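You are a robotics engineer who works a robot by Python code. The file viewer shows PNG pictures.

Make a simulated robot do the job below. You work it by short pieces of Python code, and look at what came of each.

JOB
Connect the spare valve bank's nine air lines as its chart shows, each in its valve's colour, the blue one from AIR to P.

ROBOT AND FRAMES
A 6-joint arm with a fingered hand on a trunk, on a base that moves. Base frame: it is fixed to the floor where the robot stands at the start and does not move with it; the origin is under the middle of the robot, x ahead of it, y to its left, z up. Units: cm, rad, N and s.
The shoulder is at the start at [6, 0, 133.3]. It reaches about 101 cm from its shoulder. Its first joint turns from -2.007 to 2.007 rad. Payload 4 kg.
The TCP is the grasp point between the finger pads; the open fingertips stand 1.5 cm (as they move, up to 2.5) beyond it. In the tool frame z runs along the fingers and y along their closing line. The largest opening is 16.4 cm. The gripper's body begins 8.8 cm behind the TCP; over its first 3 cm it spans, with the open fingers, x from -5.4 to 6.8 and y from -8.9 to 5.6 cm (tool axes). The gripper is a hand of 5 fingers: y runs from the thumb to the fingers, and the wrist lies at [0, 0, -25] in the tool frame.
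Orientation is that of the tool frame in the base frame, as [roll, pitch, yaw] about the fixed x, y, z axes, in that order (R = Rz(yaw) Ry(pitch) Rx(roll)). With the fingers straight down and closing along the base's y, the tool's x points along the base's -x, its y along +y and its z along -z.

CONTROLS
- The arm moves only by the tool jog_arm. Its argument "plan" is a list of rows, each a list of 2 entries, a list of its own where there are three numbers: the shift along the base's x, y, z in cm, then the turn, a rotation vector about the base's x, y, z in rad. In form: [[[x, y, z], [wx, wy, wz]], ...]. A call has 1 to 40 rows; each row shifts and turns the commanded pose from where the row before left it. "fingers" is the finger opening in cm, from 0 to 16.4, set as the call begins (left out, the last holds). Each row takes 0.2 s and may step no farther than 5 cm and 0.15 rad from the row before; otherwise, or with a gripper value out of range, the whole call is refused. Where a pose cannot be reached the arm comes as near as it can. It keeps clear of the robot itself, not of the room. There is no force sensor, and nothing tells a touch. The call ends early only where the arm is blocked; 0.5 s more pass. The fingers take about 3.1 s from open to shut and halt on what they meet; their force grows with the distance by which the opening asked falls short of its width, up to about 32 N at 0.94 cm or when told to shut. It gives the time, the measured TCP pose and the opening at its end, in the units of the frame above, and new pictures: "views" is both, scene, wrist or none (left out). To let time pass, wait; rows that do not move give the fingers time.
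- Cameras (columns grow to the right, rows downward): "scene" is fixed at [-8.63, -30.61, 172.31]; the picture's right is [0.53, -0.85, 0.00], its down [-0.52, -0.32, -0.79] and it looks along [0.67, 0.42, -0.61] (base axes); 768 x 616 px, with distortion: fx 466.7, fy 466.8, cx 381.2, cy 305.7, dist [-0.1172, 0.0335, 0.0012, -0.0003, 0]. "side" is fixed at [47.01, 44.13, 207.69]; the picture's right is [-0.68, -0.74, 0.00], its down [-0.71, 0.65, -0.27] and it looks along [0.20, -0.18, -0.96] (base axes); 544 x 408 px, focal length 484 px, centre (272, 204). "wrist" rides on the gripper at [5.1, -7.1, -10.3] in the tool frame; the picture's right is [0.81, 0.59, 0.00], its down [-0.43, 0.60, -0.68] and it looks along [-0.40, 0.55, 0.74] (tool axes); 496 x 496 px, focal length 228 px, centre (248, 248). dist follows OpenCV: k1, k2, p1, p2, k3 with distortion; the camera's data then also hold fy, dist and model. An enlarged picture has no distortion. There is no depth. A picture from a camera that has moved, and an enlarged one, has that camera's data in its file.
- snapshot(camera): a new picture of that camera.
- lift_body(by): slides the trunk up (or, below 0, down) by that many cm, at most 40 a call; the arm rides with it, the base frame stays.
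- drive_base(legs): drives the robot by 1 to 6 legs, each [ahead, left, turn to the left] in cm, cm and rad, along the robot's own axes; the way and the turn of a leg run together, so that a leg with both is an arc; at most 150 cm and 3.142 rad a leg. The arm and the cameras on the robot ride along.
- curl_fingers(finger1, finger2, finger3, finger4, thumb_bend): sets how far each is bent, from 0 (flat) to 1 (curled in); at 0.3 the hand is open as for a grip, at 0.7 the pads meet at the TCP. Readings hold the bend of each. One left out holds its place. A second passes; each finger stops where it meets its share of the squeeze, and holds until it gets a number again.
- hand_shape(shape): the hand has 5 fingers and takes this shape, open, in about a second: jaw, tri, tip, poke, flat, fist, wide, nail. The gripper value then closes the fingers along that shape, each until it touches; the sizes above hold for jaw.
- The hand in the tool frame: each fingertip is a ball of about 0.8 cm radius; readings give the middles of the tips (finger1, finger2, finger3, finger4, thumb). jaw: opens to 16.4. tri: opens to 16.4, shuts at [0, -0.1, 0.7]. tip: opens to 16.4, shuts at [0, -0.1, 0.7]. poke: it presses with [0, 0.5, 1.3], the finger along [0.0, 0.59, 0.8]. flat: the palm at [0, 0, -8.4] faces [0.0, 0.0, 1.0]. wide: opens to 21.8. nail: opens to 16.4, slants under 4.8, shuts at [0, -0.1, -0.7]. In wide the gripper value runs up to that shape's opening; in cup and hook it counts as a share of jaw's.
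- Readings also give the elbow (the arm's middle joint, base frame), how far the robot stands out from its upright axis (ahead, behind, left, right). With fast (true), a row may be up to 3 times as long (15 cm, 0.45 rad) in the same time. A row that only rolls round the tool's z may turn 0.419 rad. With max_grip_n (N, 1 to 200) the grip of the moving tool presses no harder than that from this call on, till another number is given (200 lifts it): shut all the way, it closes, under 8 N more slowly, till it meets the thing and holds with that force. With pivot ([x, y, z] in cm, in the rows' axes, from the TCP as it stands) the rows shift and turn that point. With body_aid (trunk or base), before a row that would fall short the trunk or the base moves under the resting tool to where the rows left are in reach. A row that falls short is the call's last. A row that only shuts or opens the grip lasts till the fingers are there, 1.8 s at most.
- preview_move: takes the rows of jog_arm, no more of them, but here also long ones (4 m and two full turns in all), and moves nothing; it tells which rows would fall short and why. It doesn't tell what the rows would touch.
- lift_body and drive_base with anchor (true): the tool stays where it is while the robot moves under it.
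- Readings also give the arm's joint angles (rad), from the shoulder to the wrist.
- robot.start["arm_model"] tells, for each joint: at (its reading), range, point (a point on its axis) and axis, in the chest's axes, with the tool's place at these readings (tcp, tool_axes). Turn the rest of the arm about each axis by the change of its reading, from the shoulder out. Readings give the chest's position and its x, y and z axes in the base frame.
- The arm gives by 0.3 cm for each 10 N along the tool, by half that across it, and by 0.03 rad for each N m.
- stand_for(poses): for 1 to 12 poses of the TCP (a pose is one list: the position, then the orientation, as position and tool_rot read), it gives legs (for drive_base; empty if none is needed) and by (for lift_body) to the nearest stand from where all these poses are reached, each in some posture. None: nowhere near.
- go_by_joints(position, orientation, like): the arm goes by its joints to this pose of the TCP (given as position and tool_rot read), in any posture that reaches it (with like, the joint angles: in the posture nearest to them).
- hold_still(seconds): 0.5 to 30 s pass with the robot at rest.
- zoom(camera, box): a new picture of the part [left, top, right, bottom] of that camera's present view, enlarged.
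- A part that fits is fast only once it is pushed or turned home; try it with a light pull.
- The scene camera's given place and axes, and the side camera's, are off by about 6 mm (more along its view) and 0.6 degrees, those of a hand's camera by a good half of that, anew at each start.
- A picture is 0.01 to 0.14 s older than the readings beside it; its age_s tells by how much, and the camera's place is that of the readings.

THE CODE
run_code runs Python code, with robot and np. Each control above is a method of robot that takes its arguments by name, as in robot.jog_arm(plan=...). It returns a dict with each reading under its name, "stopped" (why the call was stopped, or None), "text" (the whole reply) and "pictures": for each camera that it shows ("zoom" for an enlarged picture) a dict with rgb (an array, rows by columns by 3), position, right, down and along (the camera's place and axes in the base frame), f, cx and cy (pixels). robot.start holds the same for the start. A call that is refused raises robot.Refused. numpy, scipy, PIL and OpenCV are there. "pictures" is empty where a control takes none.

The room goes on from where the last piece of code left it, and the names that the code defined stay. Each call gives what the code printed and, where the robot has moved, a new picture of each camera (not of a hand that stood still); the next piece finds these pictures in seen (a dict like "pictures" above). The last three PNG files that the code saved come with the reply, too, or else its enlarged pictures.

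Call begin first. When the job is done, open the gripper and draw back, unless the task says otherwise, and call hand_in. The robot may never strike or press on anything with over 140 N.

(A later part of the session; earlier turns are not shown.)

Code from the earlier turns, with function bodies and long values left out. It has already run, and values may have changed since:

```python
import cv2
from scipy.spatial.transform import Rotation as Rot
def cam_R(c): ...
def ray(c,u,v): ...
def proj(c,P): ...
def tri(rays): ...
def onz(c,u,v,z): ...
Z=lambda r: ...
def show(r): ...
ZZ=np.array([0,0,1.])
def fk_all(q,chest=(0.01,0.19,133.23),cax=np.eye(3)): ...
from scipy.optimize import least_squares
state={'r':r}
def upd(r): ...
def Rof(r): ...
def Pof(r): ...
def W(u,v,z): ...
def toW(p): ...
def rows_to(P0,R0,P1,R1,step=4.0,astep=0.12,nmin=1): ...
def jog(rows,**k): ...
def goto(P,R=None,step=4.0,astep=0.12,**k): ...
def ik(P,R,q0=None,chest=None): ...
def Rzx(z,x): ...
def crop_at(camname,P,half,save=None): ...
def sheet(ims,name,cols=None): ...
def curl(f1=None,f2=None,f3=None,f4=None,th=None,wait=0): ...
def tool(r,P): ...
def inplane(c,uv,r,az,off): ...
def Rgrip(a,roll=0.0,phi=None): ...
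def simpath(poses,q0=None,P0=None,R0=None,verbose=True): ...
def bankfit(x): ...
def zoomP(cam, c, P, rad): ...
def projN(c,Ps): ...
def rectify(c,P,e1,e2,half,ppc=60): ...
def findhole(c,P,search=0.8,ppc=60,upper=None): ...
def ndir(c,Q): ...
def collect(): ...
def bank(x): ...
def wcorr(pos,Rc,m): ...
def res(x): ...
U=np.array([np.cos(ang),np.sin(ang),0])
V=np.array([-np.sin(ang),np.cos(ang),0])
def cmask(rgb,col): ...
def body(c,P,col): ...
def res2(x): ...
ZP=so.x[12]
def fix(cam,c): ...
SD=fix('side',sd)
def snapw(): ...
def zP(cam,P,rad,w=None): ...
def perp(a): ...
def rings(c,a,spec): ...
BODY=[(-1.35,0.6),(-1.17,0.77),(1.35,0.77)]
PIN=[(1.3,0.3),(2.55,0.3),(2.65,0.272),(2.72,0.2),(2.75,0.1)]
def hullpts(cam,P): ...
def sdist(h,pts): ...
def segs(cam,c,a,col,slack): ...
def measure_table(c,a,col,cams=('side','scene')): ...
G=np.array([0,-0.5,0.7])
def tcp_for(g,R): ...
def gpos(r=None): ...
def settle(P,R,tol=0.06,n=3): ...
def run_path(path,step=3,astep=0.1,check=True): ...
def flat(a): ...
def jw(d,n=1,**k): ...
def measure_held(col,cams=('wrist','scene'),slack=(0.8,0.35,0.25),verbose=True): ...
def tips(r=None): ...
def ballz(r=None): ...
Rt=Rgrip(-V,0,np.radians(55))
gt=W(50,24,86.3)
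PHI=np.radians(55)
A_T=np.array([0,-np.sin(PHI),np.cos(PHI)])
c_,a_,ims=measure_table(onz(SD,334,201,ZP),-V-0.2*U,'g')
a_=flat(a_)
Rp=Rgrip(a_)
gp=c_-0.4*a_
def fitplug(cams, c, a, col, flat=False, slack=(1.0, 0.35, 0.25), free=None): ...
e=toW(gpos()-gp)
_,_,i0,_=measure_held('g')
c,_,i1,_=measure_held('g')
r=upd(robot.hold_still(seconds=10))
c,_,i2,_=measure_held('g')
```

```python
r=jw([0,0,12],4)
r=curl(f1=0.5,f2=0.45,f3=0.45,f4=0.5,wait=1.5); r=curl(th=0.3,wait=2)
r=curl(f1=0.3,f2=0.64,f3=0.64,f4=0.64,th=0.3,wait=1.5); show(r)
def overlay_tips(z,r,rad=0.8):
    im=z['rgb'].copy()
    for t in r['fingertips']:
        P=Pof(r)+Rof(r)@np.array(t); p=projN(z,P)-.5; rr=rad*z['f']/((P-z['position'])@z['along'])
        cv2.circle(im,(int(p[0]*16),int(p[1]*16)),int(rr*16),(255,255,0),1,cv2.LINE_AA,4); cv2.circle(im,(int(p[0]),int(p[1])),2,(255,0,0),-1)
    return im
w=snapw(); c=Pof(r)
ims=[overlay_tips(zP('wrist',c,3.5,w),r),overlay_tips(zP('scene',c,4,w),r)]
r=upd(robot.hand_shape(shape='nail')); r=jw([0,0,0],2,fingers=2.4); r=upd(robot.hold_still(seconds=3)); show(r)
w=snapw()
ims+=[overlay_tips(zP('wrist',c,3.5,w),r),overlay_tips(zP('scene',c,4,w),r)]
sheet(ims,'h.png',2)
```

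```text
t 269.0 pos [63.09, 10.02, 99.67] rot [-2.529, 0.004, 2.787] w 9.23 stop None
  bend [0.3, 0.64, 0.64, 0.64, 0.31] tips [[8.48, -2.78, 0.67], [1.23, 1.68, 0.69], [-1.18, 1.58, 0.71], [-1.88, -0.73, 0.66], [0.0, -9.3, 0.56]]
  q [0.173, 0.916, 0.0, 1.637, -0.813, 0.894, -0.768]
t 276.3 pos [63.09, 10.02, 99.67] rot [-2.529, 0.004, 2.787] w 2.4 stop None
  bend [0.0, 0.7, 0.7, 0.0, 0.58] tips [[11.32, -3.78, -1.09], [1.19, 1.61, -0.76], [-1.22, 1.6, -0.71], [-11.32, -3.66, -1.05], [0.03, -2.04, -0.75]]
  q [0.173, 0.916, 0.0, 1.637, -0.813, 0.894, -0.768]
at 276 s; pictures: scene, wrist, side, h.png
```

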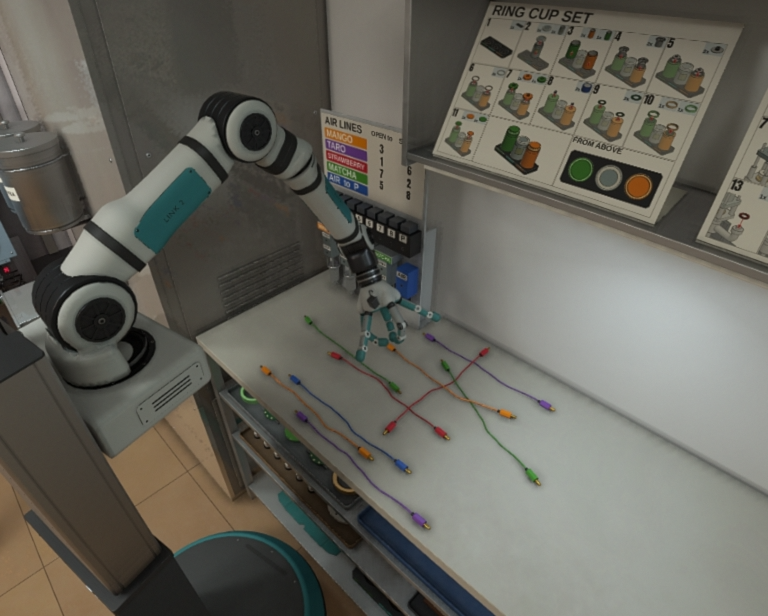

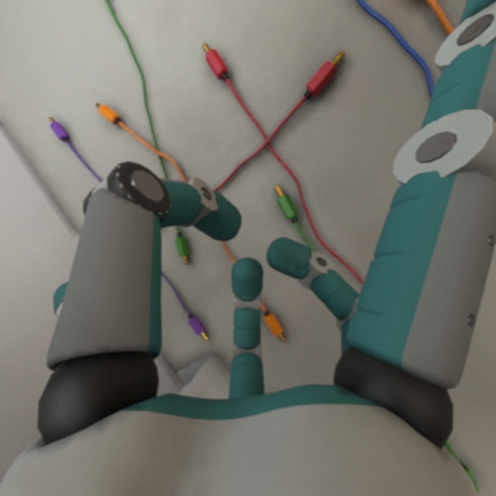

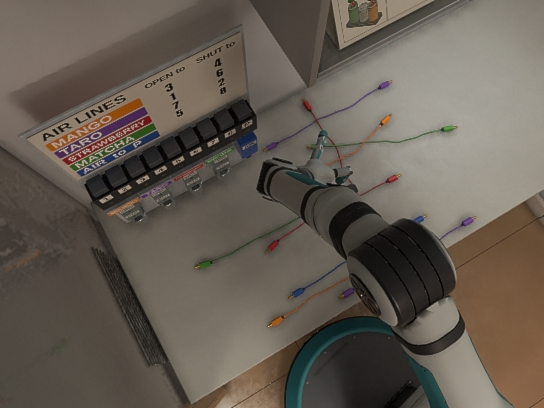

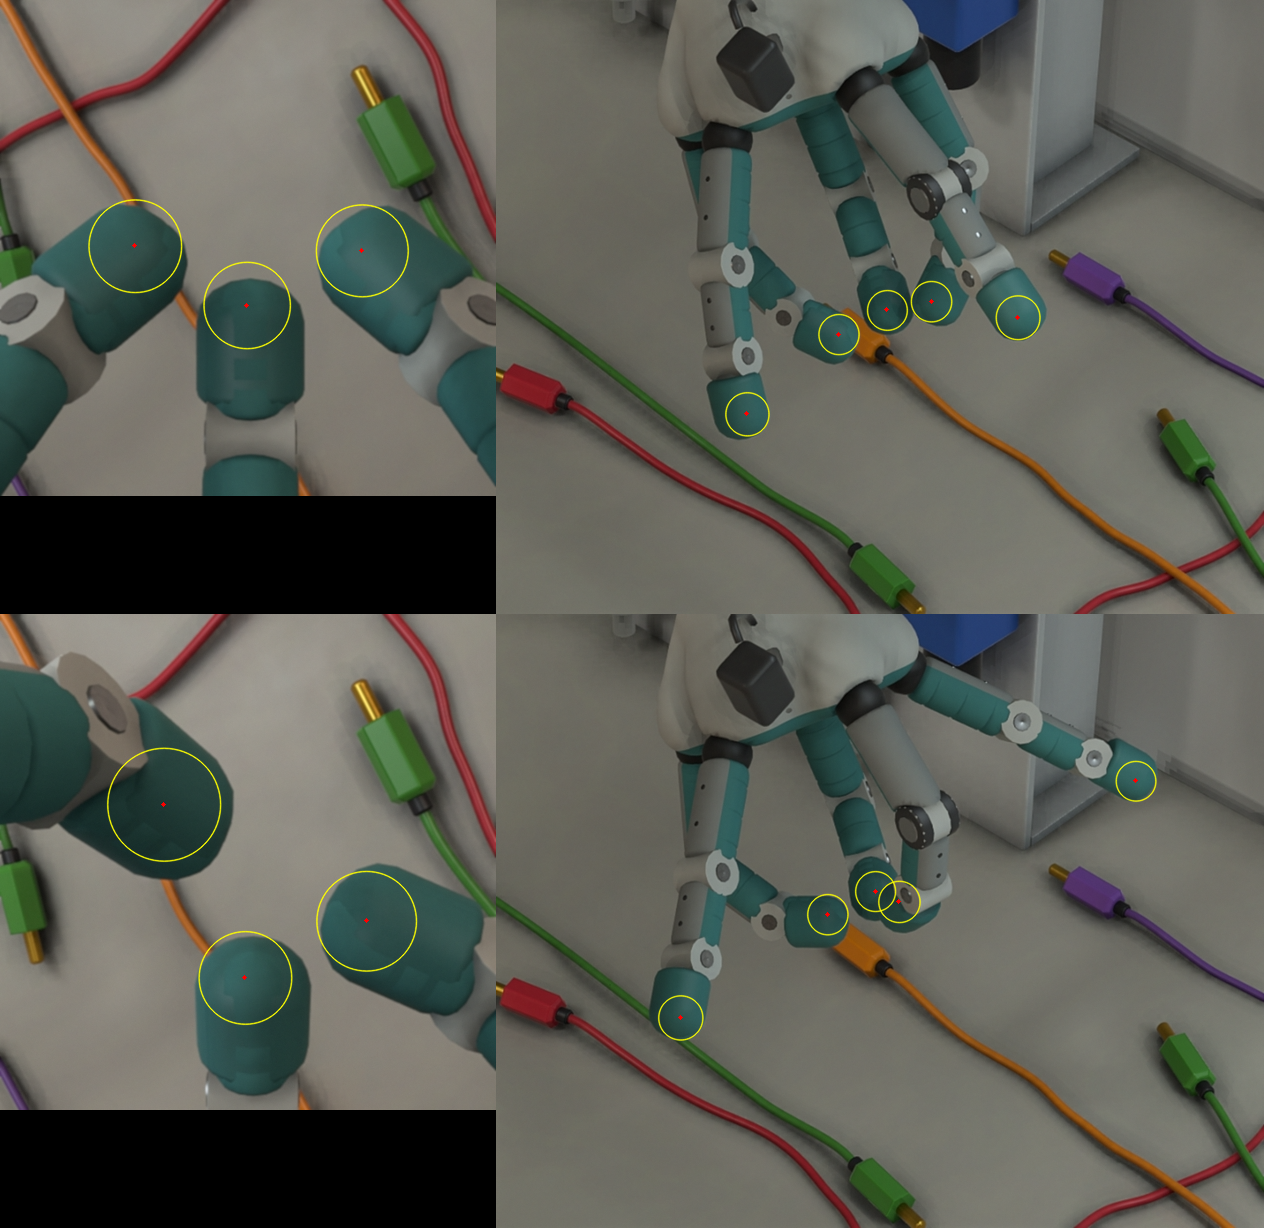

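```python
c_=W(59.0,22.2,85.72); a_=flat(Rp@A_T)
Rn=Rzx(-ZZ,-a_)
r=run_path([(c_+12*ZZ,Rn)]); r=jw([0,0,0],1,fingers=3.0); r=upd(robot.hold_still(seconds=0.5)); show(r)
c_,a_,ims=measure_table(c_,a_,'g',cams=('wrist','scene')); a_=flat(a_); Rn=Rzx(-ZZ,-a_)
tp=np.r_[c_[:2],86.3]
r=run_path([(tp,Rn)],step=2); r=settle(tp,Rn); print(toW(Pof(r)-c_),ballz())
for i in range(6):
    r=jw([0,0,-0.2]); r=upd(robot.hold_still(seconds=0.5)); print(i,toW(Pof(r)),ballz(),r['fingertips'][1],r['fingertips'][4],r['stopped'])
w=snapw(); sheet([zP('wrist',c_,4,w),zP('scene',c_+ZZ,5)],'h.png')
```

```text
t 281.2 pos [62.36, 9.14, 97.97] rot [-3.139, 0.007, 1.218] w 2.95 stop None
  bend [0.0, 0.68, 0.68, 0.0, 0.57] tips [[11.32, -3.78, -1.09], [1.27, 1.89, -0.64], [-1.31, 1.81, -0.71], [-11.32, -3.66, -1.05], [0.02, -2.34, -0.81]]
  q [0.447, 0.841, 0.0, 1.691, -0.012, 0.611, -0.086]
plug [58.85 22.13 85.7 ] [-0.15 -0.99 -0.01] [(181, 57), (145, 51)]
[-0.09 -0.14  0.52] [2.29 1.87 1.94 2.25 2.02]
0 [58.68 22.14 86.2 ] [2.27 1.85 1.92 2.23 2.  ] [1.27, 1.89, -0.64] [0.02, -2.34, -0.81] None
1 [58.91 22.16 85.8 ] [1.87 1.45 1.52 1.83 1.6 ] [1.27, 1.89, -0.64] [0.02, -2.34, -0.81] None
2 [58.69 22.21 85.68] [1.75 1.33 1.4  1.71 1.48] [1.27, 1.89, -0.64] [0.02, -2.34, -0.81] None
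3 [58.77 22.16 85.51] [1.58 1.16 1.23 1.54 1.31] [1.27, 1.89, -0.64] [0.02, -2.34, -0.81] None
4 [58.78 22.02 85.42] [1.49 1.07 1.14 1.45 1.22] [1.27, 1.89, -0.64] [0.02, -2.34, -0.81] None
5 [58.58 22.12 85.18] [1.26 0.83 0.9  1.22 0.98] [1.27, 1.89, -0.64] [0.02, -2.34, -0.81] None
at 293 s; pictures: scene, wrist, side, h.png
```

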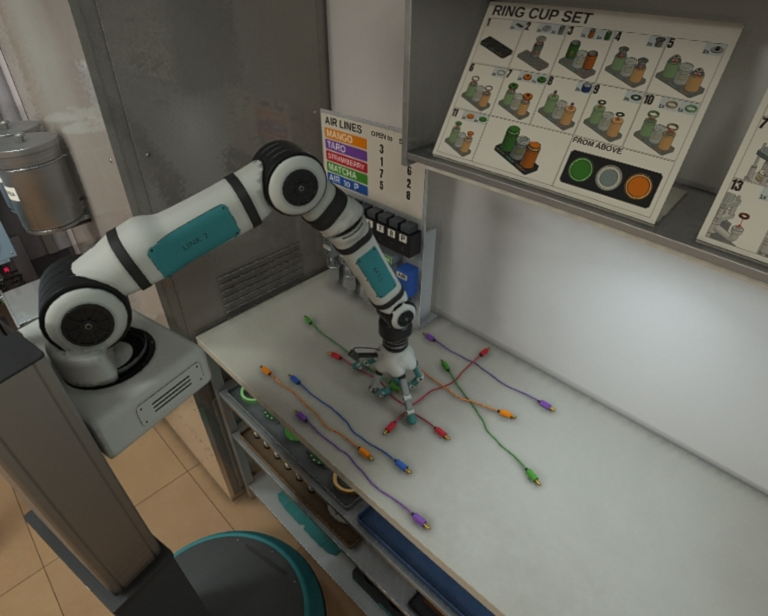

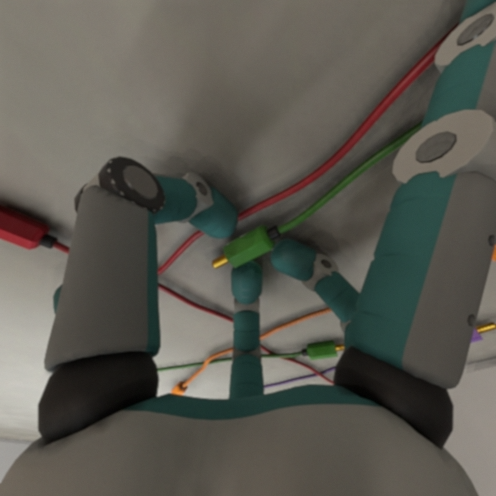

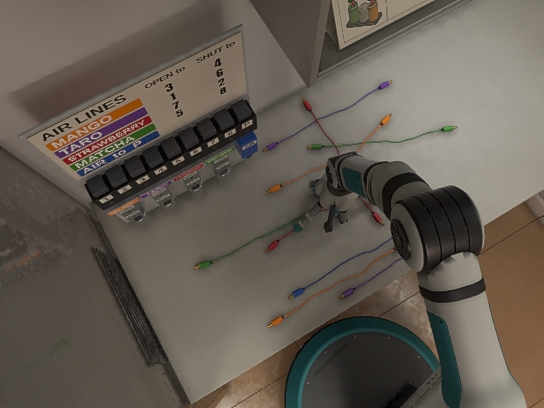

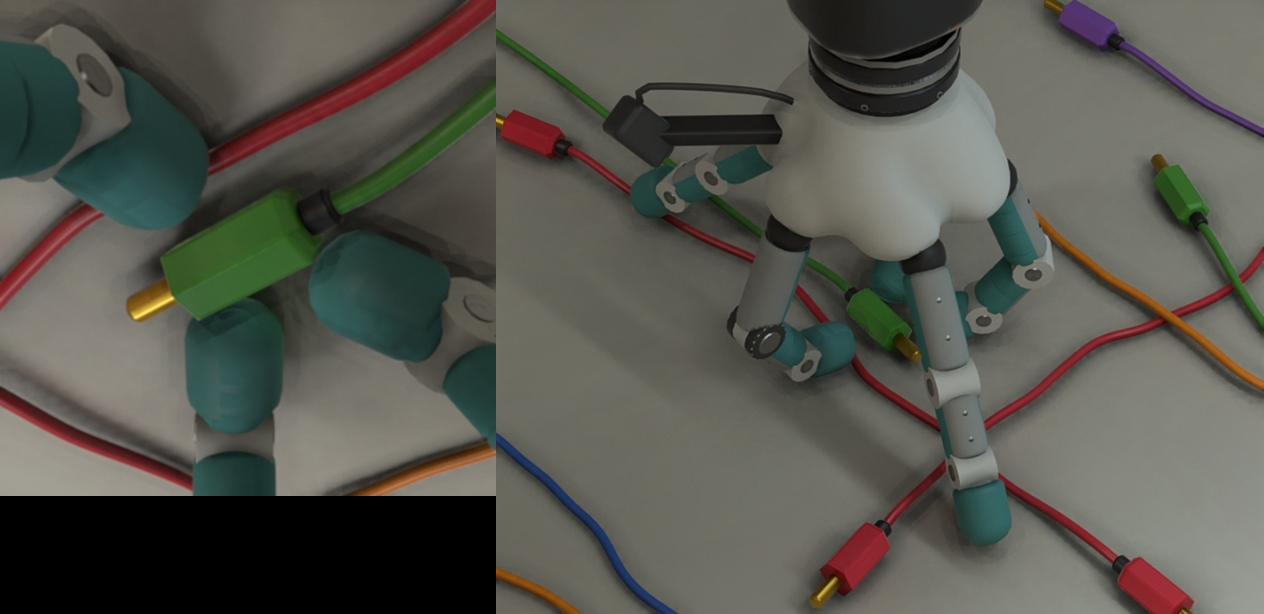

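```python
for i in range(2):
    r=jw([0.1,0,-0.15]); r=upd(robot.hold_still(seconds=0.5)); print(i,toW(Pof(r)),ballz(),r['fingertips'][1],r['fingertips'][4],r['stopped'])
r=jw([0,0,0],1,fingers=0,max_grip_n=5); r=upd(robot.hold_still(seconds=1.0)); show(r); print(ballz())
w=snapw(); i1=[zP('wrist',c_,4,w),zP('scene',c_+ZZ,5)]
r=jw([1,0,3],5); r=upd(robot.hold_still(seconds=1.0)); show(r)
w=snapw(); i2=[zP('wrist',c_+W(1,0,3),4,w),zP('scene',c_+3*ZZ,5)]
held={'c':np.array([0,0,-0.7]),'a':np.array([-1.,0,0])}
c,a,ims,_=measure_held('g'); print(held)
sheet(i1+i2,'h.png',2)
```

```text
0 [58.75 22.16 85.2 ] [1.27 0.85 0.92 1.25 1.  ] [1.27, 1.89, -0.64] [0.02, -2.34, -0.81] None
1 [58.9  21.92 85.24] [1.31 0.89 0.96 1.29 1.04] [1.27, 1.89, -0.64] [0.02, -2.34, -0.81] None
t 298.5 pos [62.52, 8.82, 85.36] rot [3.14, -0.006, 1.199] w 1.29 stop None
  bend [0.09, 0.75, 0.75, 0.14, 0.56] tips [[10.89, -3.52, -0.77], [0.6, 0.39, -0.47], [-0.64, 0.36, -0.49], [-10.42, -3.27, -0.41], [0.0, -2.34, -0.81]]
  q [0.454, 1.138, 0.0, 1.532, 0.01, 0.471, -0.096]
[1.19 0.83 0.85 0.7  1.17]
t 300.9 pos [63.36, 8.88, 87.75] rot [3.138, -0.005, 1.201] w 1.07 stop None
  bend [0.15, 0.74, 0.74, 0.23, 0.56] tips [[10.28, -3.3, -0.07], [0.6, 0.42, -0.35], [-0.57, 0.32, -0.4], [-9.43, -3.01, 0.4], [-0.01, -2.27, -0.85]]
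  q [0.45, 1.087, 0.0, 1.546, 0.012, 0.504, -0.093]
held: c(x,along,up) [ 0.01 -0.21  0.93] yaw,pitch deg -70.4 16.0 [(80, 32), (73, 32)] tips [10.28, -3.3, -0.07] [-9.43, -3.01, 0.4]
{'c': array([ 0.01, -0.86, -0.19]), 'a': array([-0.94, -0.  , -0.34])}
at 301 s; pictures: scene, wrist, side, h.png
```

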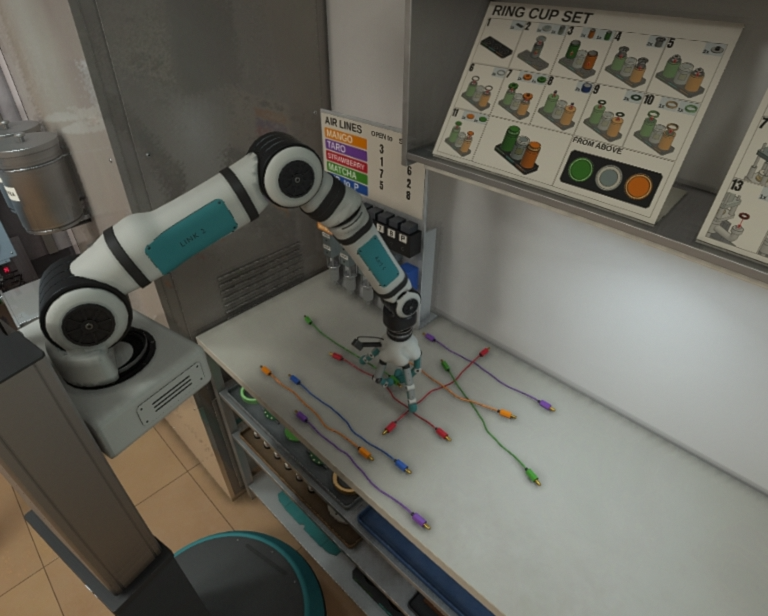

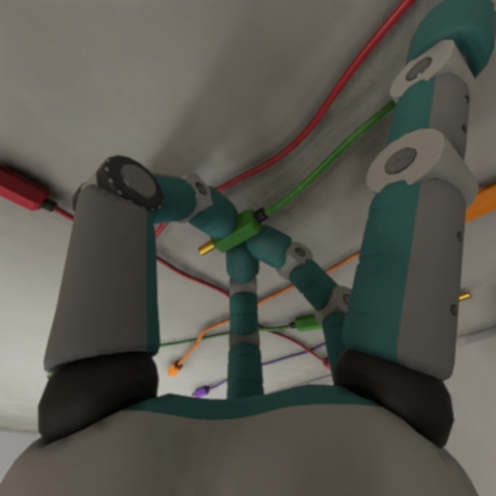

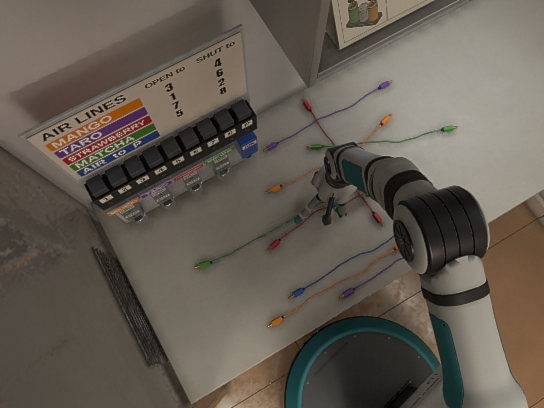

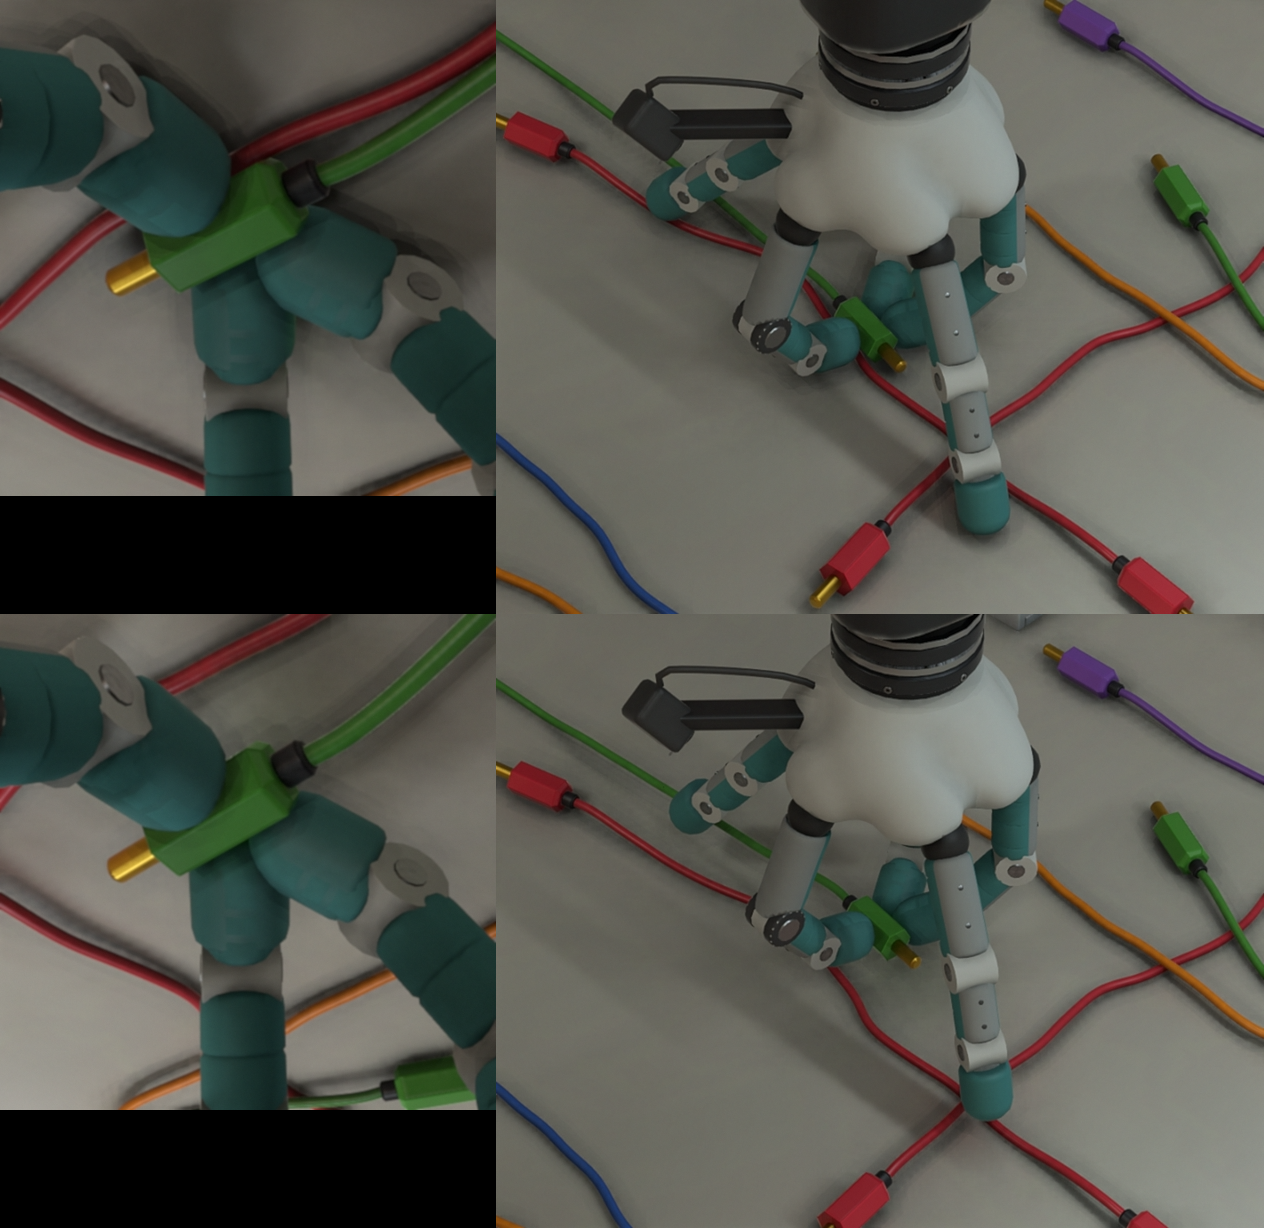

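```python
ims=[]
for i in range(3):
    r=upd(robot.hold_still(seconds=6)); print(r['bend'],r['fingertips'])
    c,a,im,_=measure_held('g',verbose=False); print(held); ims+=im
sheet(ims,'h.png')
```

```text
[0.15, 0.74, 0.74, 0.23, 0.56] [[10.28, -3.3, -0.07], [0.6, 0.42, -0.35], [-0.57, 0.32, -0.4], [-9.43, -3.01, 0.4], [-0.01, -2.27, -0.85]]
{'c': array([-0.02, -1.05, -0.24]), 'a': array([-1.  ,  0.01,  0.  ])}
[0.15, 0.74, 0.74, 0.23, 0.56] [[10.28, -3.3, -0.07], [0.6, 0.42, -0.35], [-0.57, 0.32, -0.4], [-9.43, -3.01, 0.4], [-0.01, -2.27, -0.85]]
{'c': array([-0.03, -1.04, -0.22]), 'a': array([-1.  ,  0.01,  0.01])}
[0.15, 0.74, 0.74, 0.23, 0.56] [[10.28, -3.3, -0.07], [0.6, 0.42, -0.35], [-0.57, 0.32, -0.4], [-9.43, -3.01, 0.4], [-0.01, -2.27, -0.85]]
{'c': array([-0.03, -1.03, -0.23]), 'a': array([-1.  ,  0.01,  0.  ])}
at 319 s; pictures: scene, wrist, side, h.png
```

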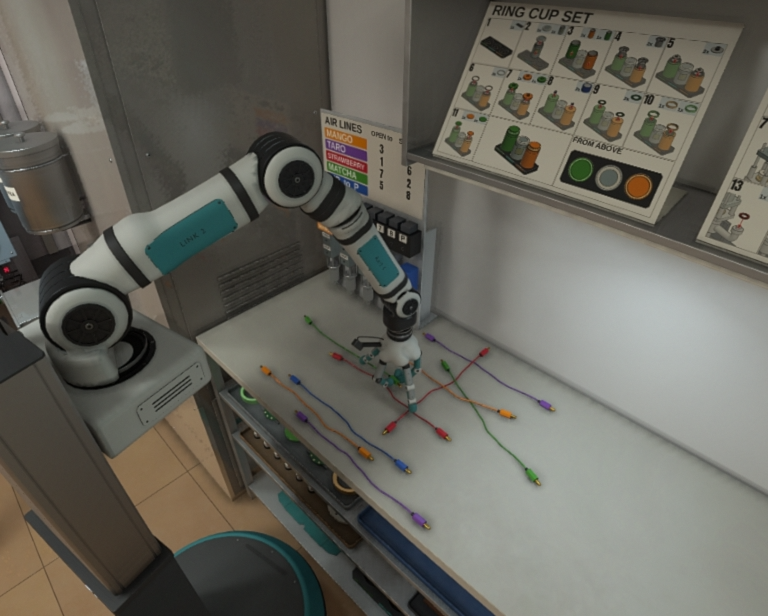

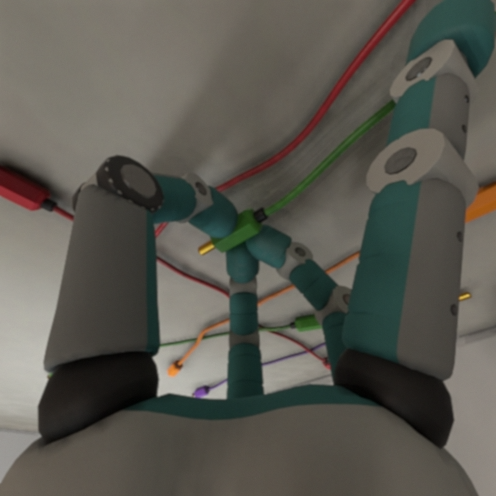

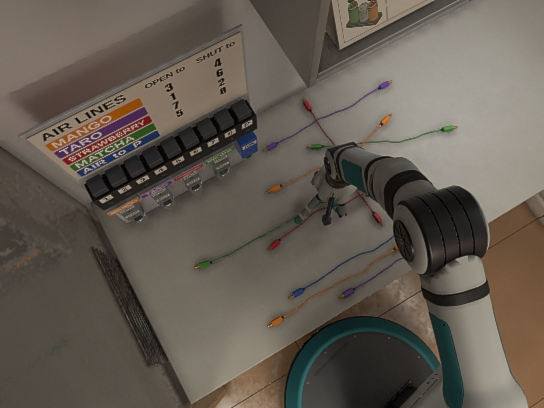

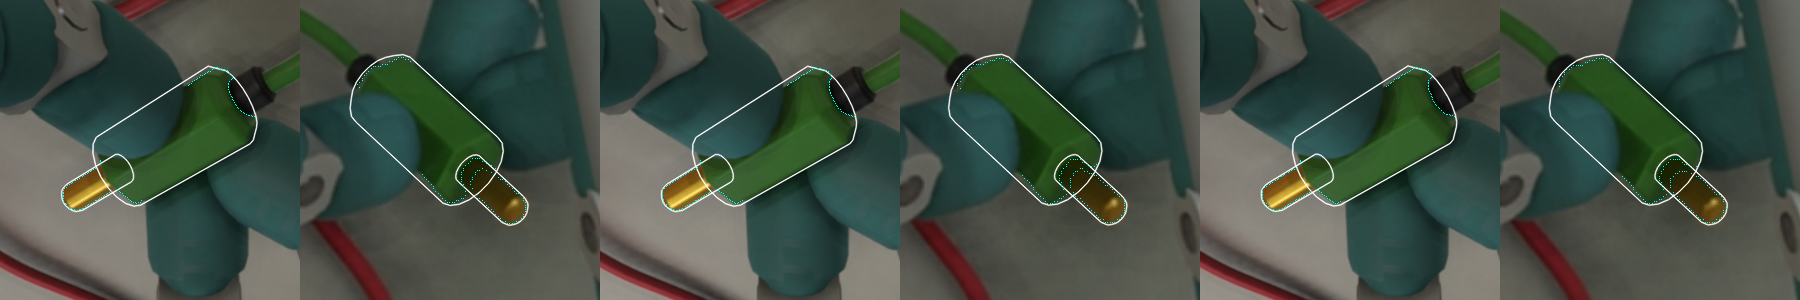

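```python
r=jw([3,0,0],3); r=jw([0,0,85.35-Pof(r)[2]],5); r=upd(robot.hold_still(seconds=0.5)); print(Pof(r),ballz())
c0=Pof(r)+Rof(r)@held['c']; a0=Rof(r)@held['a']
r=jw([0,0,0],2,fingers=3.5,max_grip_n=200); r=upd(robot.hold_still(seconds=0.5))
r=jw([0,0,9],4)
def park():
    r=curl(0.5,0.45,0.45,0.5,0.3,wait=1.5); r=curl(th=1.0,wait=2.5); r=curl(f2=1.0,f3=1.0,wait=3.5); r=curl(f1=0.63,f4=0.63,wait=0.5); return r
r=park(); show(r)
c_,a_,ims=measure_table(c0,a0,'g',cams=('wrist','scene'))
a_=flat(a_); Rp=Rgrip(a_); gp=c_-0.3*a_; gp[2]=85.95
r=run_path([(tcp_for(gp+6*ZZ,Rp),Rp),(tcp_for(gp+3*ZZ,Rp),Rp)]); r=settle(tcp_for(gp+3*ZZ,Rp),Rp); print(toW(gpos()-gp))
r=jw([0,0,-2.3],4); r=upd(robot.hold_still(seconds=0.5)); e=toW(gpos()-gp); print(e)
r=jw([-e[0],-e[1],-e[2]],2); r=upd(robot.hold_still(seconds=0.5)); print(toW(gpos()-gp),ballz())
r=curl(f1=0.688,f4=0.688,wait=1.0); print(toW(gpos()-gp),ballz(),tips())
UP_T=np.array([0,-np.cos(PHI),-np.sin(PHI)])
held={'c':G+0.3*A_T-0.35*UP_T,'a':A_T.copy()}
_,_,i0,_=measure_held('g')
r=jw([0,0,1.5],6); r=upd(robot.hold_still(seconds=0.5))
c,_,i1,_=measure_held('g'); print(toW(c))
r=upd(robot.hold_still(seconds=10))
c,_,i2,_=measure_held('g'); print(toW(c))
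sheet(i0+i1+i2,'h.png')
```

```text
[66.4   8.03 85.72] [0.76 1.07 1.12 0.52 1.57]
t 337.7 pos [66.28, 8.37, 94.43] rot [3.139, -0.004, 1.202] w 4.82 stop None
  bend [0.63, 0.85, 0.84, 0.53, 1.0] tips [[2.25, -0.7, 0.72], [0.41, -0.91, -2.38], [-0.55, -0.69, -2.19], [-3.48, -1.13, 1.3], [-0.04, 2.88, -4.09]]
  q [0.435, 0.988, 0.0, 1.508, 0.009, 0.642, -0.075]
plug [62.32 22.64 85.71] [-0.01 -1.   -0.02] [(169, 50), (155, 58)]
[-0.04  0.01  3.03]
[-0.19 -0.11  0.79]
[0.1  0.03 0.02] [1.15 3.73 3.45 1.17 2.95]
[0.19 0.1  0.36] [1.08 4.06 3.78 1.13 3.27] bend [0.66, 0.85, 0.84, 0.67, 1.0] f1 [1.33, -0.34, 0.87] f4 [-1.23, -0.4, 0.85]
held: c(x,along,up) [-0.09  0.02 -0.76] yaw,pitch deg -3.9 -1.1 [(60, 79), (74, 59)] tips [1.33, -0.34, 0.87] [-1.23, -0.4, 0.85]
held: c(x,along,up) [ 0.05  0.19 -1.68] yaw,pitch deg -2.2 -1.2 [(51, 80), (85, 56)] tips [1.19, -0.43, 0.65] [-1.1, -0.37, 0.6]
[62.39 22.95 85.66]
held: c(x,along,up) [ 0.06  0.19 -1.66] yaw,pitch deg -2.3 -1.1 [(54, 85), (85, 58)] tips [1.19, -0.43, 0.65] [-1.1, -0.37, 0.6]
[62.37 22.95 85.68]
at 360 s; pictures: scene, wrist, side, h.png
```

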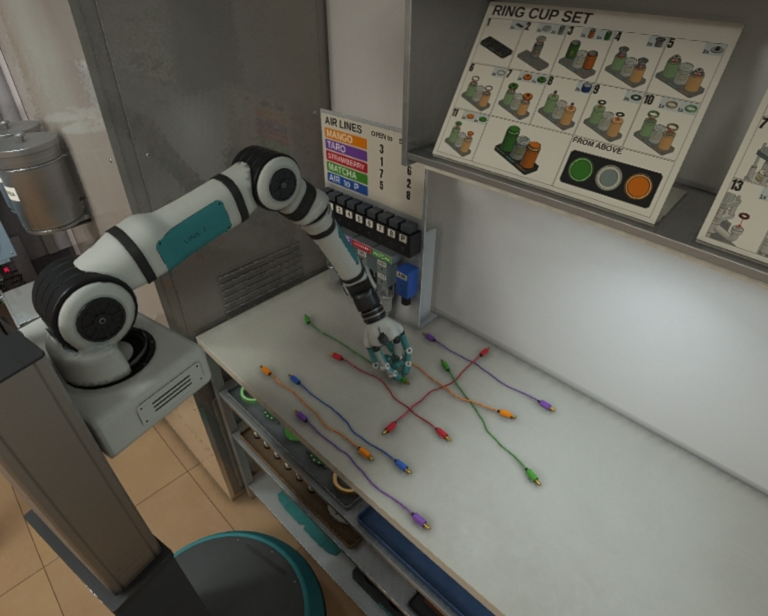

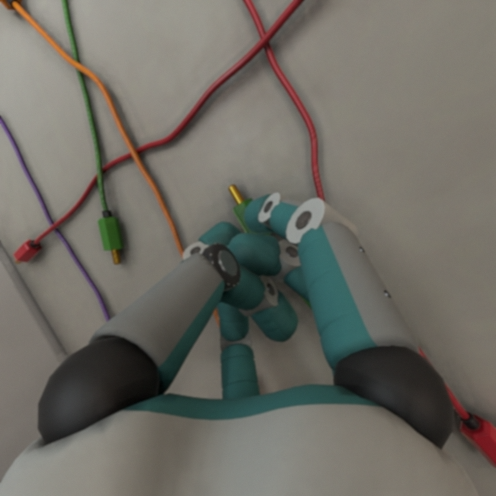

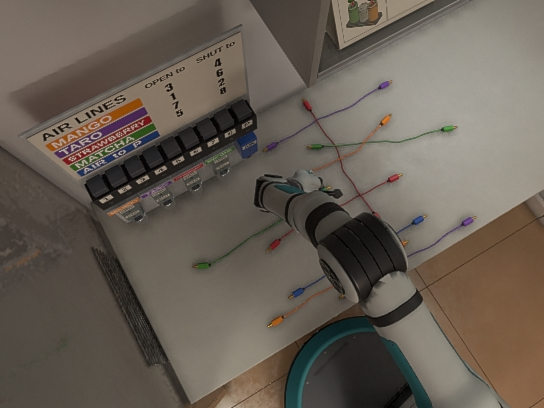

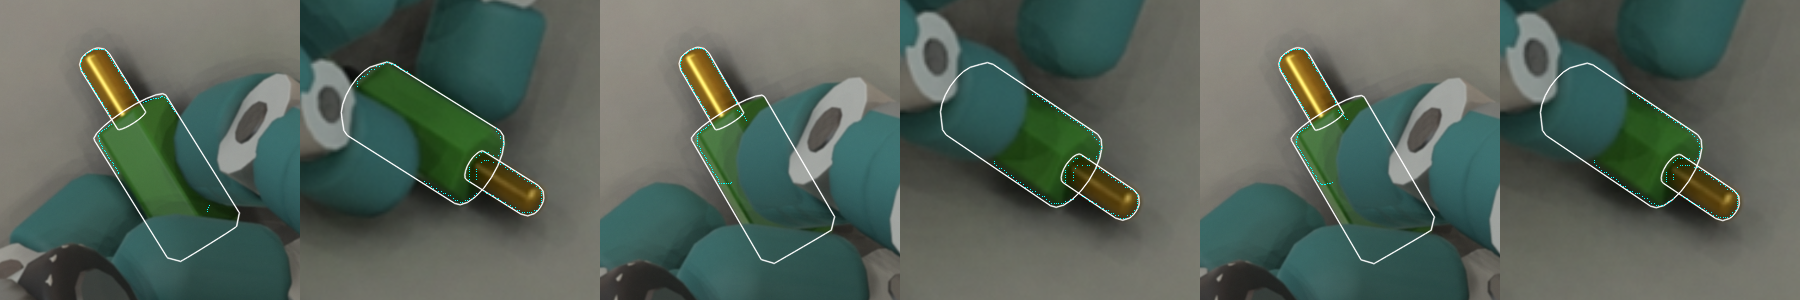

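```python
r=curl(f1=0.63,f4=0.63,wait=0.5); r=jw([0,0,2],2)
c_,a_,ims=measure_table(c,Rp@A_T,'g',cams=('wrist','scene'))
a_=flat(a_); Rv=Rgrip(a_,0,np.pi/2); gp=c_-0.2*a_; gp[2]=85.8
r=run_path([(tcp_for(gp+3*ZZ,Rv),Rv)]); r=settle(tcp_for(gp+3*ZZ,Rv),Rv); print(toW(gpos()-gp))
r=jw([0,0,-2.3],4); r=upd(robot.hold_still(seconds=0.5)); e=toW(gpos()-gp); print(e)
r=jw([-e[0],-e[1],-e[2]+0.3],2); r=upd(robot.hold_still(seconds=0.5)); print(toW(gpos()-gp),ballz())
for i in range(5):
    r=jw([0,0,-0.13]); r=upd(robot.hold_still(seconds=0.5)); print(i,toW(gpos()-gp),ballz(),tips())
w=snapw(); sheet([zP('wrist',c_,4,w),zP('scene',c_+ZZ,5)],'h.png')
```

```text
plug [62.26 22.92 85.76] [ 0.03 -1.   -0.02] [(87, 69), (121, 57)]
[-0.    0.03  2.98]
[ 0.02 -0.03  0.62]
[-0.09  0.02  0.36] [1.19 4.24 4.05 1.29 5.96]
0 [ 0.05 -0.05  0.32] [1.15 4.2  4.01 1.25 5.92] bend [0.63, 0.85, 0.84, 0.63, 1.0] f1 [2.13, -0.64, 0.66] f4 [-2.08, -0.74, 0.58]
1 [-0.06  0.    0.08] [0.91 3.96 3.77 1.01 5.68] bend [0.63, 0.85, 0.84, 0.63, 1.0] f1 [2.13, -0.64, 0.66] f4 [-2.08, -0.74, 0.58]
2 [-0.05  0.14  0.05] [0.92 3.93 3.74 0.98 5.65] bend [0.63, 0.85, 0.84, 0.63, 1.0] f1 [2.14, -0.77, 0.62] f4 [-2.08, -0.74, 0.58]
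3 [ 0.09 -0.2   0.13] [1.05 4.01 3.82 1.06 5.72] bend [0.63, 0.85, 0.84, 0.63, 1.0] f1 [2.08, -0.73, 0.57] f4 [-2.08, -0.74, 0.58]
4 [ 0.04 -0.08  0.25] [1.   4.13 3.94 1.01 5.84] bend [0.63, 0.85, 0.84, 0.63, 1.0] f1 [2.16, -0.8, 0.75] f4 [-2.09, -0.64, 0.74]
at 373 s; pictures: scene, wrist, side, h.png
```

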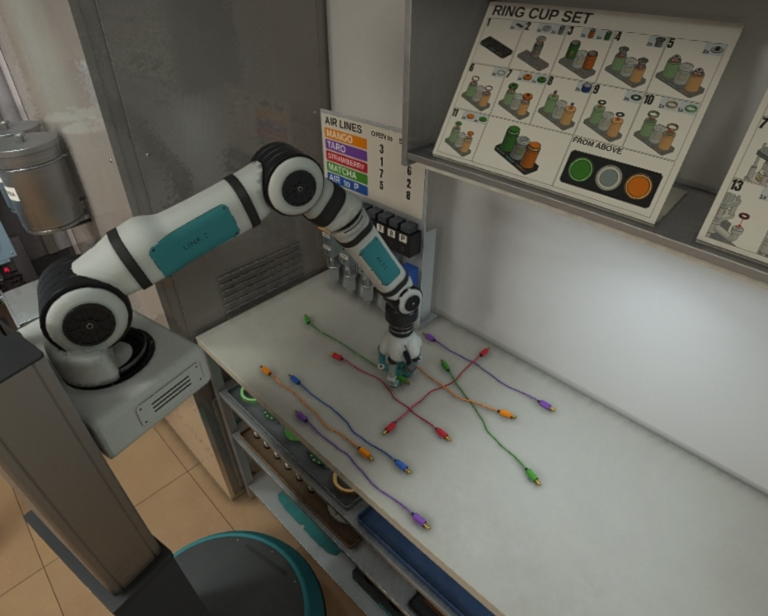

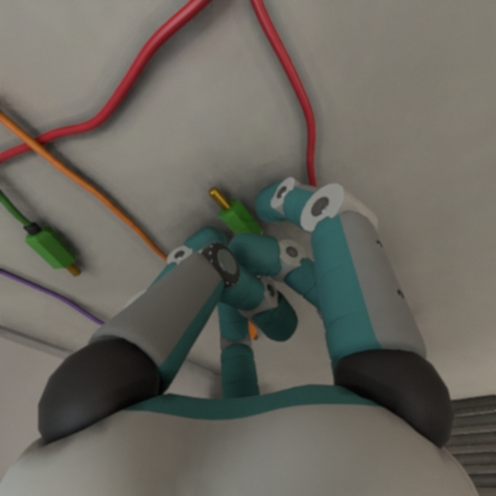

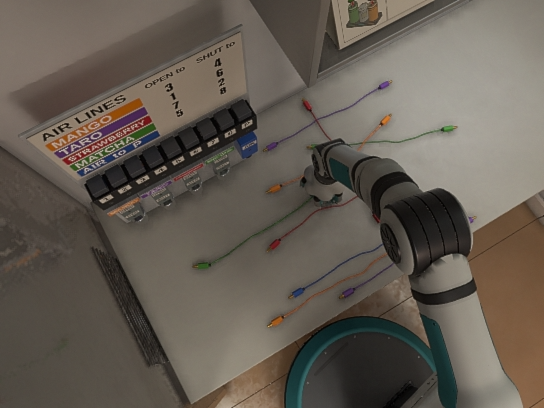

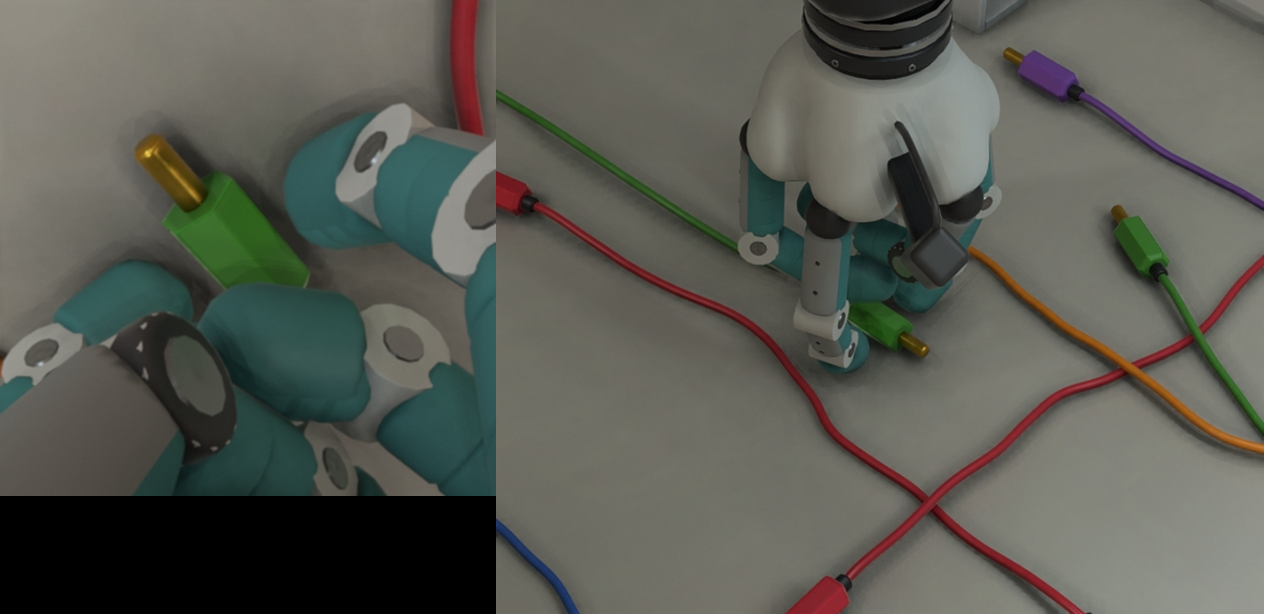

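```python
r=jw([0,0,10],4)
r=curl(0.5,0.45,0.45,0.5,wait=2.0); r=curl(th=0.3,wait=2)
r=upd(robot.hand_shape(shape='nail'))
for op in [7,6,5.4,4.8,4.0,3.0,2.0,1.0]:
    r=jw([0,0,0],1,fingers=op); r=upd(robot.hold_still(seconds=0.7)); print(op,r['gripper_width'],r['bend'],r['fingertips'][1],r['fingertips'][2],r['fingertips'][4])
r=jw([0,0,0],1,fingers=2.0); r=upd(robot.hold_still(seconds=0.7))
for th in [0.5,0.66,0.72,0.76,0.8]:
    r=curl(th=th,wait=0.5); print('th',th,r['bend'],r['fingertips'][1],r['fingertips'][2],r['fingertips'][4])
r=curl(th=0.5,wait=0.5)
r=jw([0,0,0.01],1,fingers=4.8); print(r['shape'],r['t'],r['bend'],r['fingertips']); r=upd(robot.hold_still(seconds=1.5)); print(r['shape'],r['bend'],r['fingertips'])
```

```text
7 6.99 [0.0, 0.53, 0.53, 0.0, 0.51] [2.54, 3.49, 0.66] [-2.51, 3.58, 0.6] [0.01, -4.25, 0.5]
6 5.89 [0.0, 0.57, 0.57, 0.0, 0.5] [2.23, 3.0, -0.15] [-2.22, 2.99, 0.05] [0.01, -3.75, -0.06]
5.4 5.29 [0.0, 0.6, 0.6, 0.0, 0.5] [2.11, 2.79, -0.41] [-1.99, 2.83, -0.42] [0.05, -3.5, -0.35]
4.8 4.86 [0.0, 0.63, 0.62, 0.0, 0.52] [1.85, 2.53, -0.85] [-1.93, 2.63, -0.68] [0.02, -3.18, -0.67]
4.0 4.03 [0.02, 0.65, 0.65, 0.0, 0.54] [1.51, 2.3, -0.8] [-1.61, 2.35, -0.71] [0.08, -2.83, -0.67]
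3.0 2.92 [0.0, 0.69, 0.69, 0.08, 0.57] [1.33, 1.79, -0.7] [-1.27, 1.78, -0.8] [-0.09, -2.3, -0.72]
2.0 2.01 [0.0, 0.71, 0.71, 0.0, 0.59] [0.97, 1.42, -0.77] [-1.05, 1.34, -0.8] [-0.02, -1.77, -0.67]
1.0 0.92 [0.0, 0.73, 0.73, 0.05, 0.62] [0.74, 1.04, -0.65] [-0.78, 1.05, -0.72] [0.01, -1.28, -0.71]
th 0.5 [0.0, 0.71, 0.71, 0.05, 0.4] [1.11, 1.52, -0.69] [-1.02, 1.51, -0.75] [-0.05, -3.98, 0.07]
th 0.66 [0.0, 0.71, 0.71, 0.05, 0.69] [1.11, 1.52, -0.69] [-1.02, 1.51, -0.75] [0.0, -0.98, 0.04]
th 0.72 [0.0, 0.71, 0.71, 0.04, 0.76] [1.11, 1.52, -0.69] [-1.02, 1.51, -0.75] [-0.03, -0.01, 0.02]
th 0.76 [0.0, 0.71, 0.71, 0.02, 0.79] [1.11, 1.52, -0.69] [-1.02, 1.51, -0.75] [-0.05, 0.43, -0.36]
th 0.8 [0.0, 0.71, 0.71, 0.02, 0.81] [1.11, 1.52, -0.69] [-1.14, 1.42, -0.71] [0.02, 0.78, -0.5]
nail 408.2 [0.0, 0.63, 0.63, 0.0, 0.52] [[11.2, -3.58, -1.02], [1.91, 2.65, -0.69], [-1.9, 2.55, -0.65], [-11.17, -3.6, -0.92], [-0.01, -3.21, -0.83]]
nail [0.0, 0.62, 0.63, 0.0, 0.52] [[11.2, -3.58, -1.02], [1.91, 2.65, -0.69], [-1.9, 2.55, -0.65], [-11.17, -3.6, -0.92], [-0.01, -3.21, -0.83]]
at 410 s; pictures: scene, wrist, side
```

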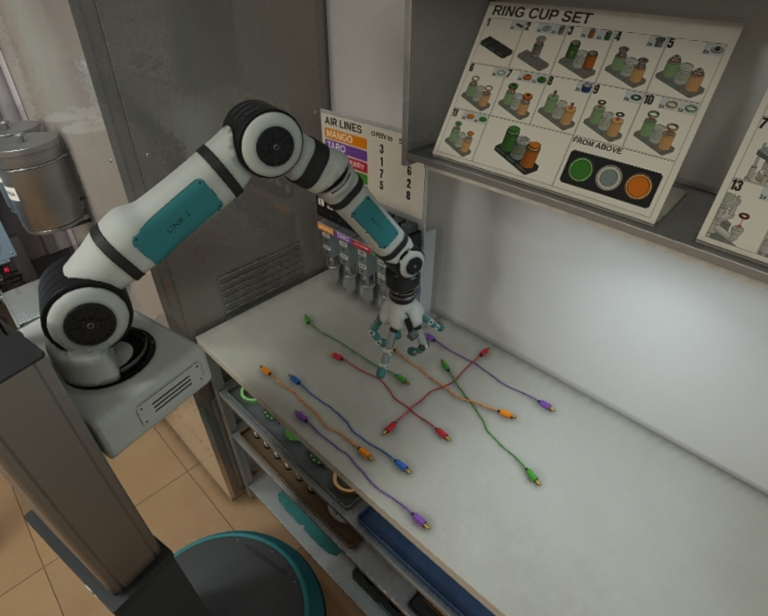

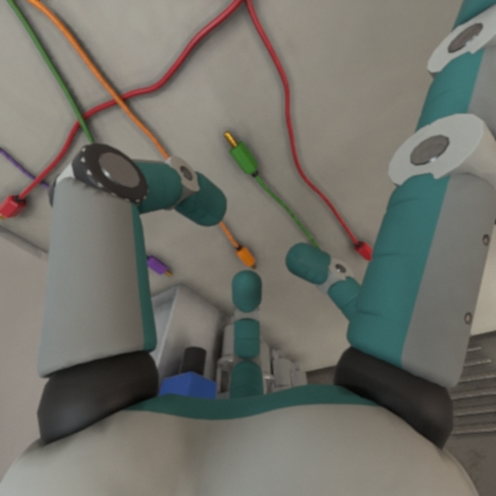

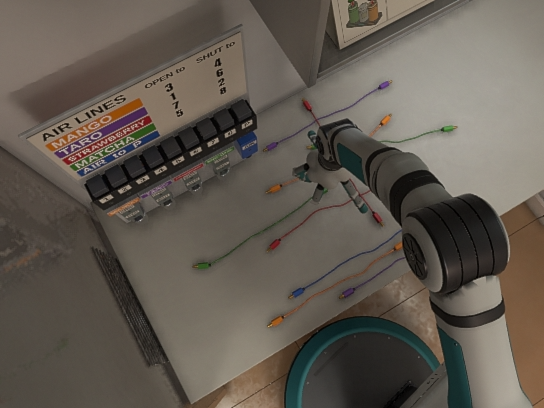

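```python
def Rfw(a,phi,roll=0.0):
    a=np.array(a,float);a/=np.linalg.norm(a); up=ZZ-a*(ZZ@a); up/=np.linalg.norm(up)
    up=Rot.from_rotvec(-a*roll).as_matrix()@up
    z=a*np.cos(phi)-up*np.sin(phi); y=a*np.sin(phi)+up*np.cos(phi)
    return np.array([np.cross(y,z),y,z]).T
def measure_held(col,cams=('wrist','scene'),slack=(0.8,0.35,0.25),verbose=True,rad=3.2):
    r=state['r']; R=Rof(r); c=Pof(r)+R@held['c']; a=R@held['a']; w=snapw() if 'wrist' in cams else None
    zs=[zP(cam,c+1.0*a,rad,w) for cam in cams]
    c,a,ims,n=fitplug(zs,c,a,col,slack=slack)
    held['c']=R.T@(c-Pof(r)); held['a']=R.T@a; A_=held['a']
    if verbose: print('held c',held['c'],'phi %.1f yaw %.1f'%(np.degrees(np.arctan2(A_[1],A_[2])),np.degrees(np.arcsin(A_[0]))),n,'tips',r['fingertips'][1],r['fingertips'][2],r['fingertips'][4])
    return c,a,ims,zs
G2=np.array([0,2.15,-0.7])  # plug centre (x,y) and tip level in the tool frame at the pick
PH0=np.radians(95)
c_,a_,ims=measure_table(c_,a_,'g',cams=('wrist','scene')); a_=flat(a_)
Rn=Rfw(a_,PH0); tgt=np.r_[c_[:2],85.85]
P_=tgt-Rn@G2
r=run_path([(W(58,23,98),Rfw(U,np.pi/2)),(P_+8*ZZ,Rn),(P_+3*ZZ,Rn)]); r=settle(P_+3*ZZ,Rn); show(r)
c_,a_,ims=measure_table(c_,a_,'g',cams=('side','scene'))
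r=jw([0,0,-1.6],4); r=upd(robot.hold_still(seconds=0.5)); e=toW(Pof(r)-P_); print(e)
r=jw([-e[0],-e[1],-0.5],2); r=upd(robot.hold_still(seconds=0.5)); e=toW(Pof(r)-P_); print(e)
r=jw([0,0,-e[2]],3); r=upd(robot.hold_still(seconds=0.5)); print(toW(Pof(r)-P_),ballz())
w=snapw(); sheet([zP('wrist',c_,4,w),zP('scene',c_+ZZ,5),zP('side',c_+ZZ,5)],'h.png')
```

```text
plug [62.39 23.05 85.67] [ 0.03 -1.   -0.02] [(171, 69), (155, 58)]
t 421.5 pos [66.25, 11.47, 88.27] rot [-3.055, 0.004, -0.182] w 4.84 stop None
  bend [0.0, 0.62, 0.63, 0.0, 0.52] tips [[11.2, -3.58, -1.02], [1.91, 2.65, -0.69], [-1.9, 2.55, -0.65], [-11.17, -3.6, -0.92], [-0.01, -3.21, -0.83]]
  q [0.421, 1.115, 0.0, 1.459, 0.147, 0.597, 1.206]
plug [62.26 22.9  85.72] [ 0.01 -1.    0.  ] [(0, 0), (96, 61)]
[-0.04  0.11  1.5 ]
[ 0.21 -0.03  0.9 ]
[ 0.12 -0.07  0.01] [1.63 0.8  0.78 1.62 1.45]
at 426 s; pictures: scene, wrist, side, h.png
```

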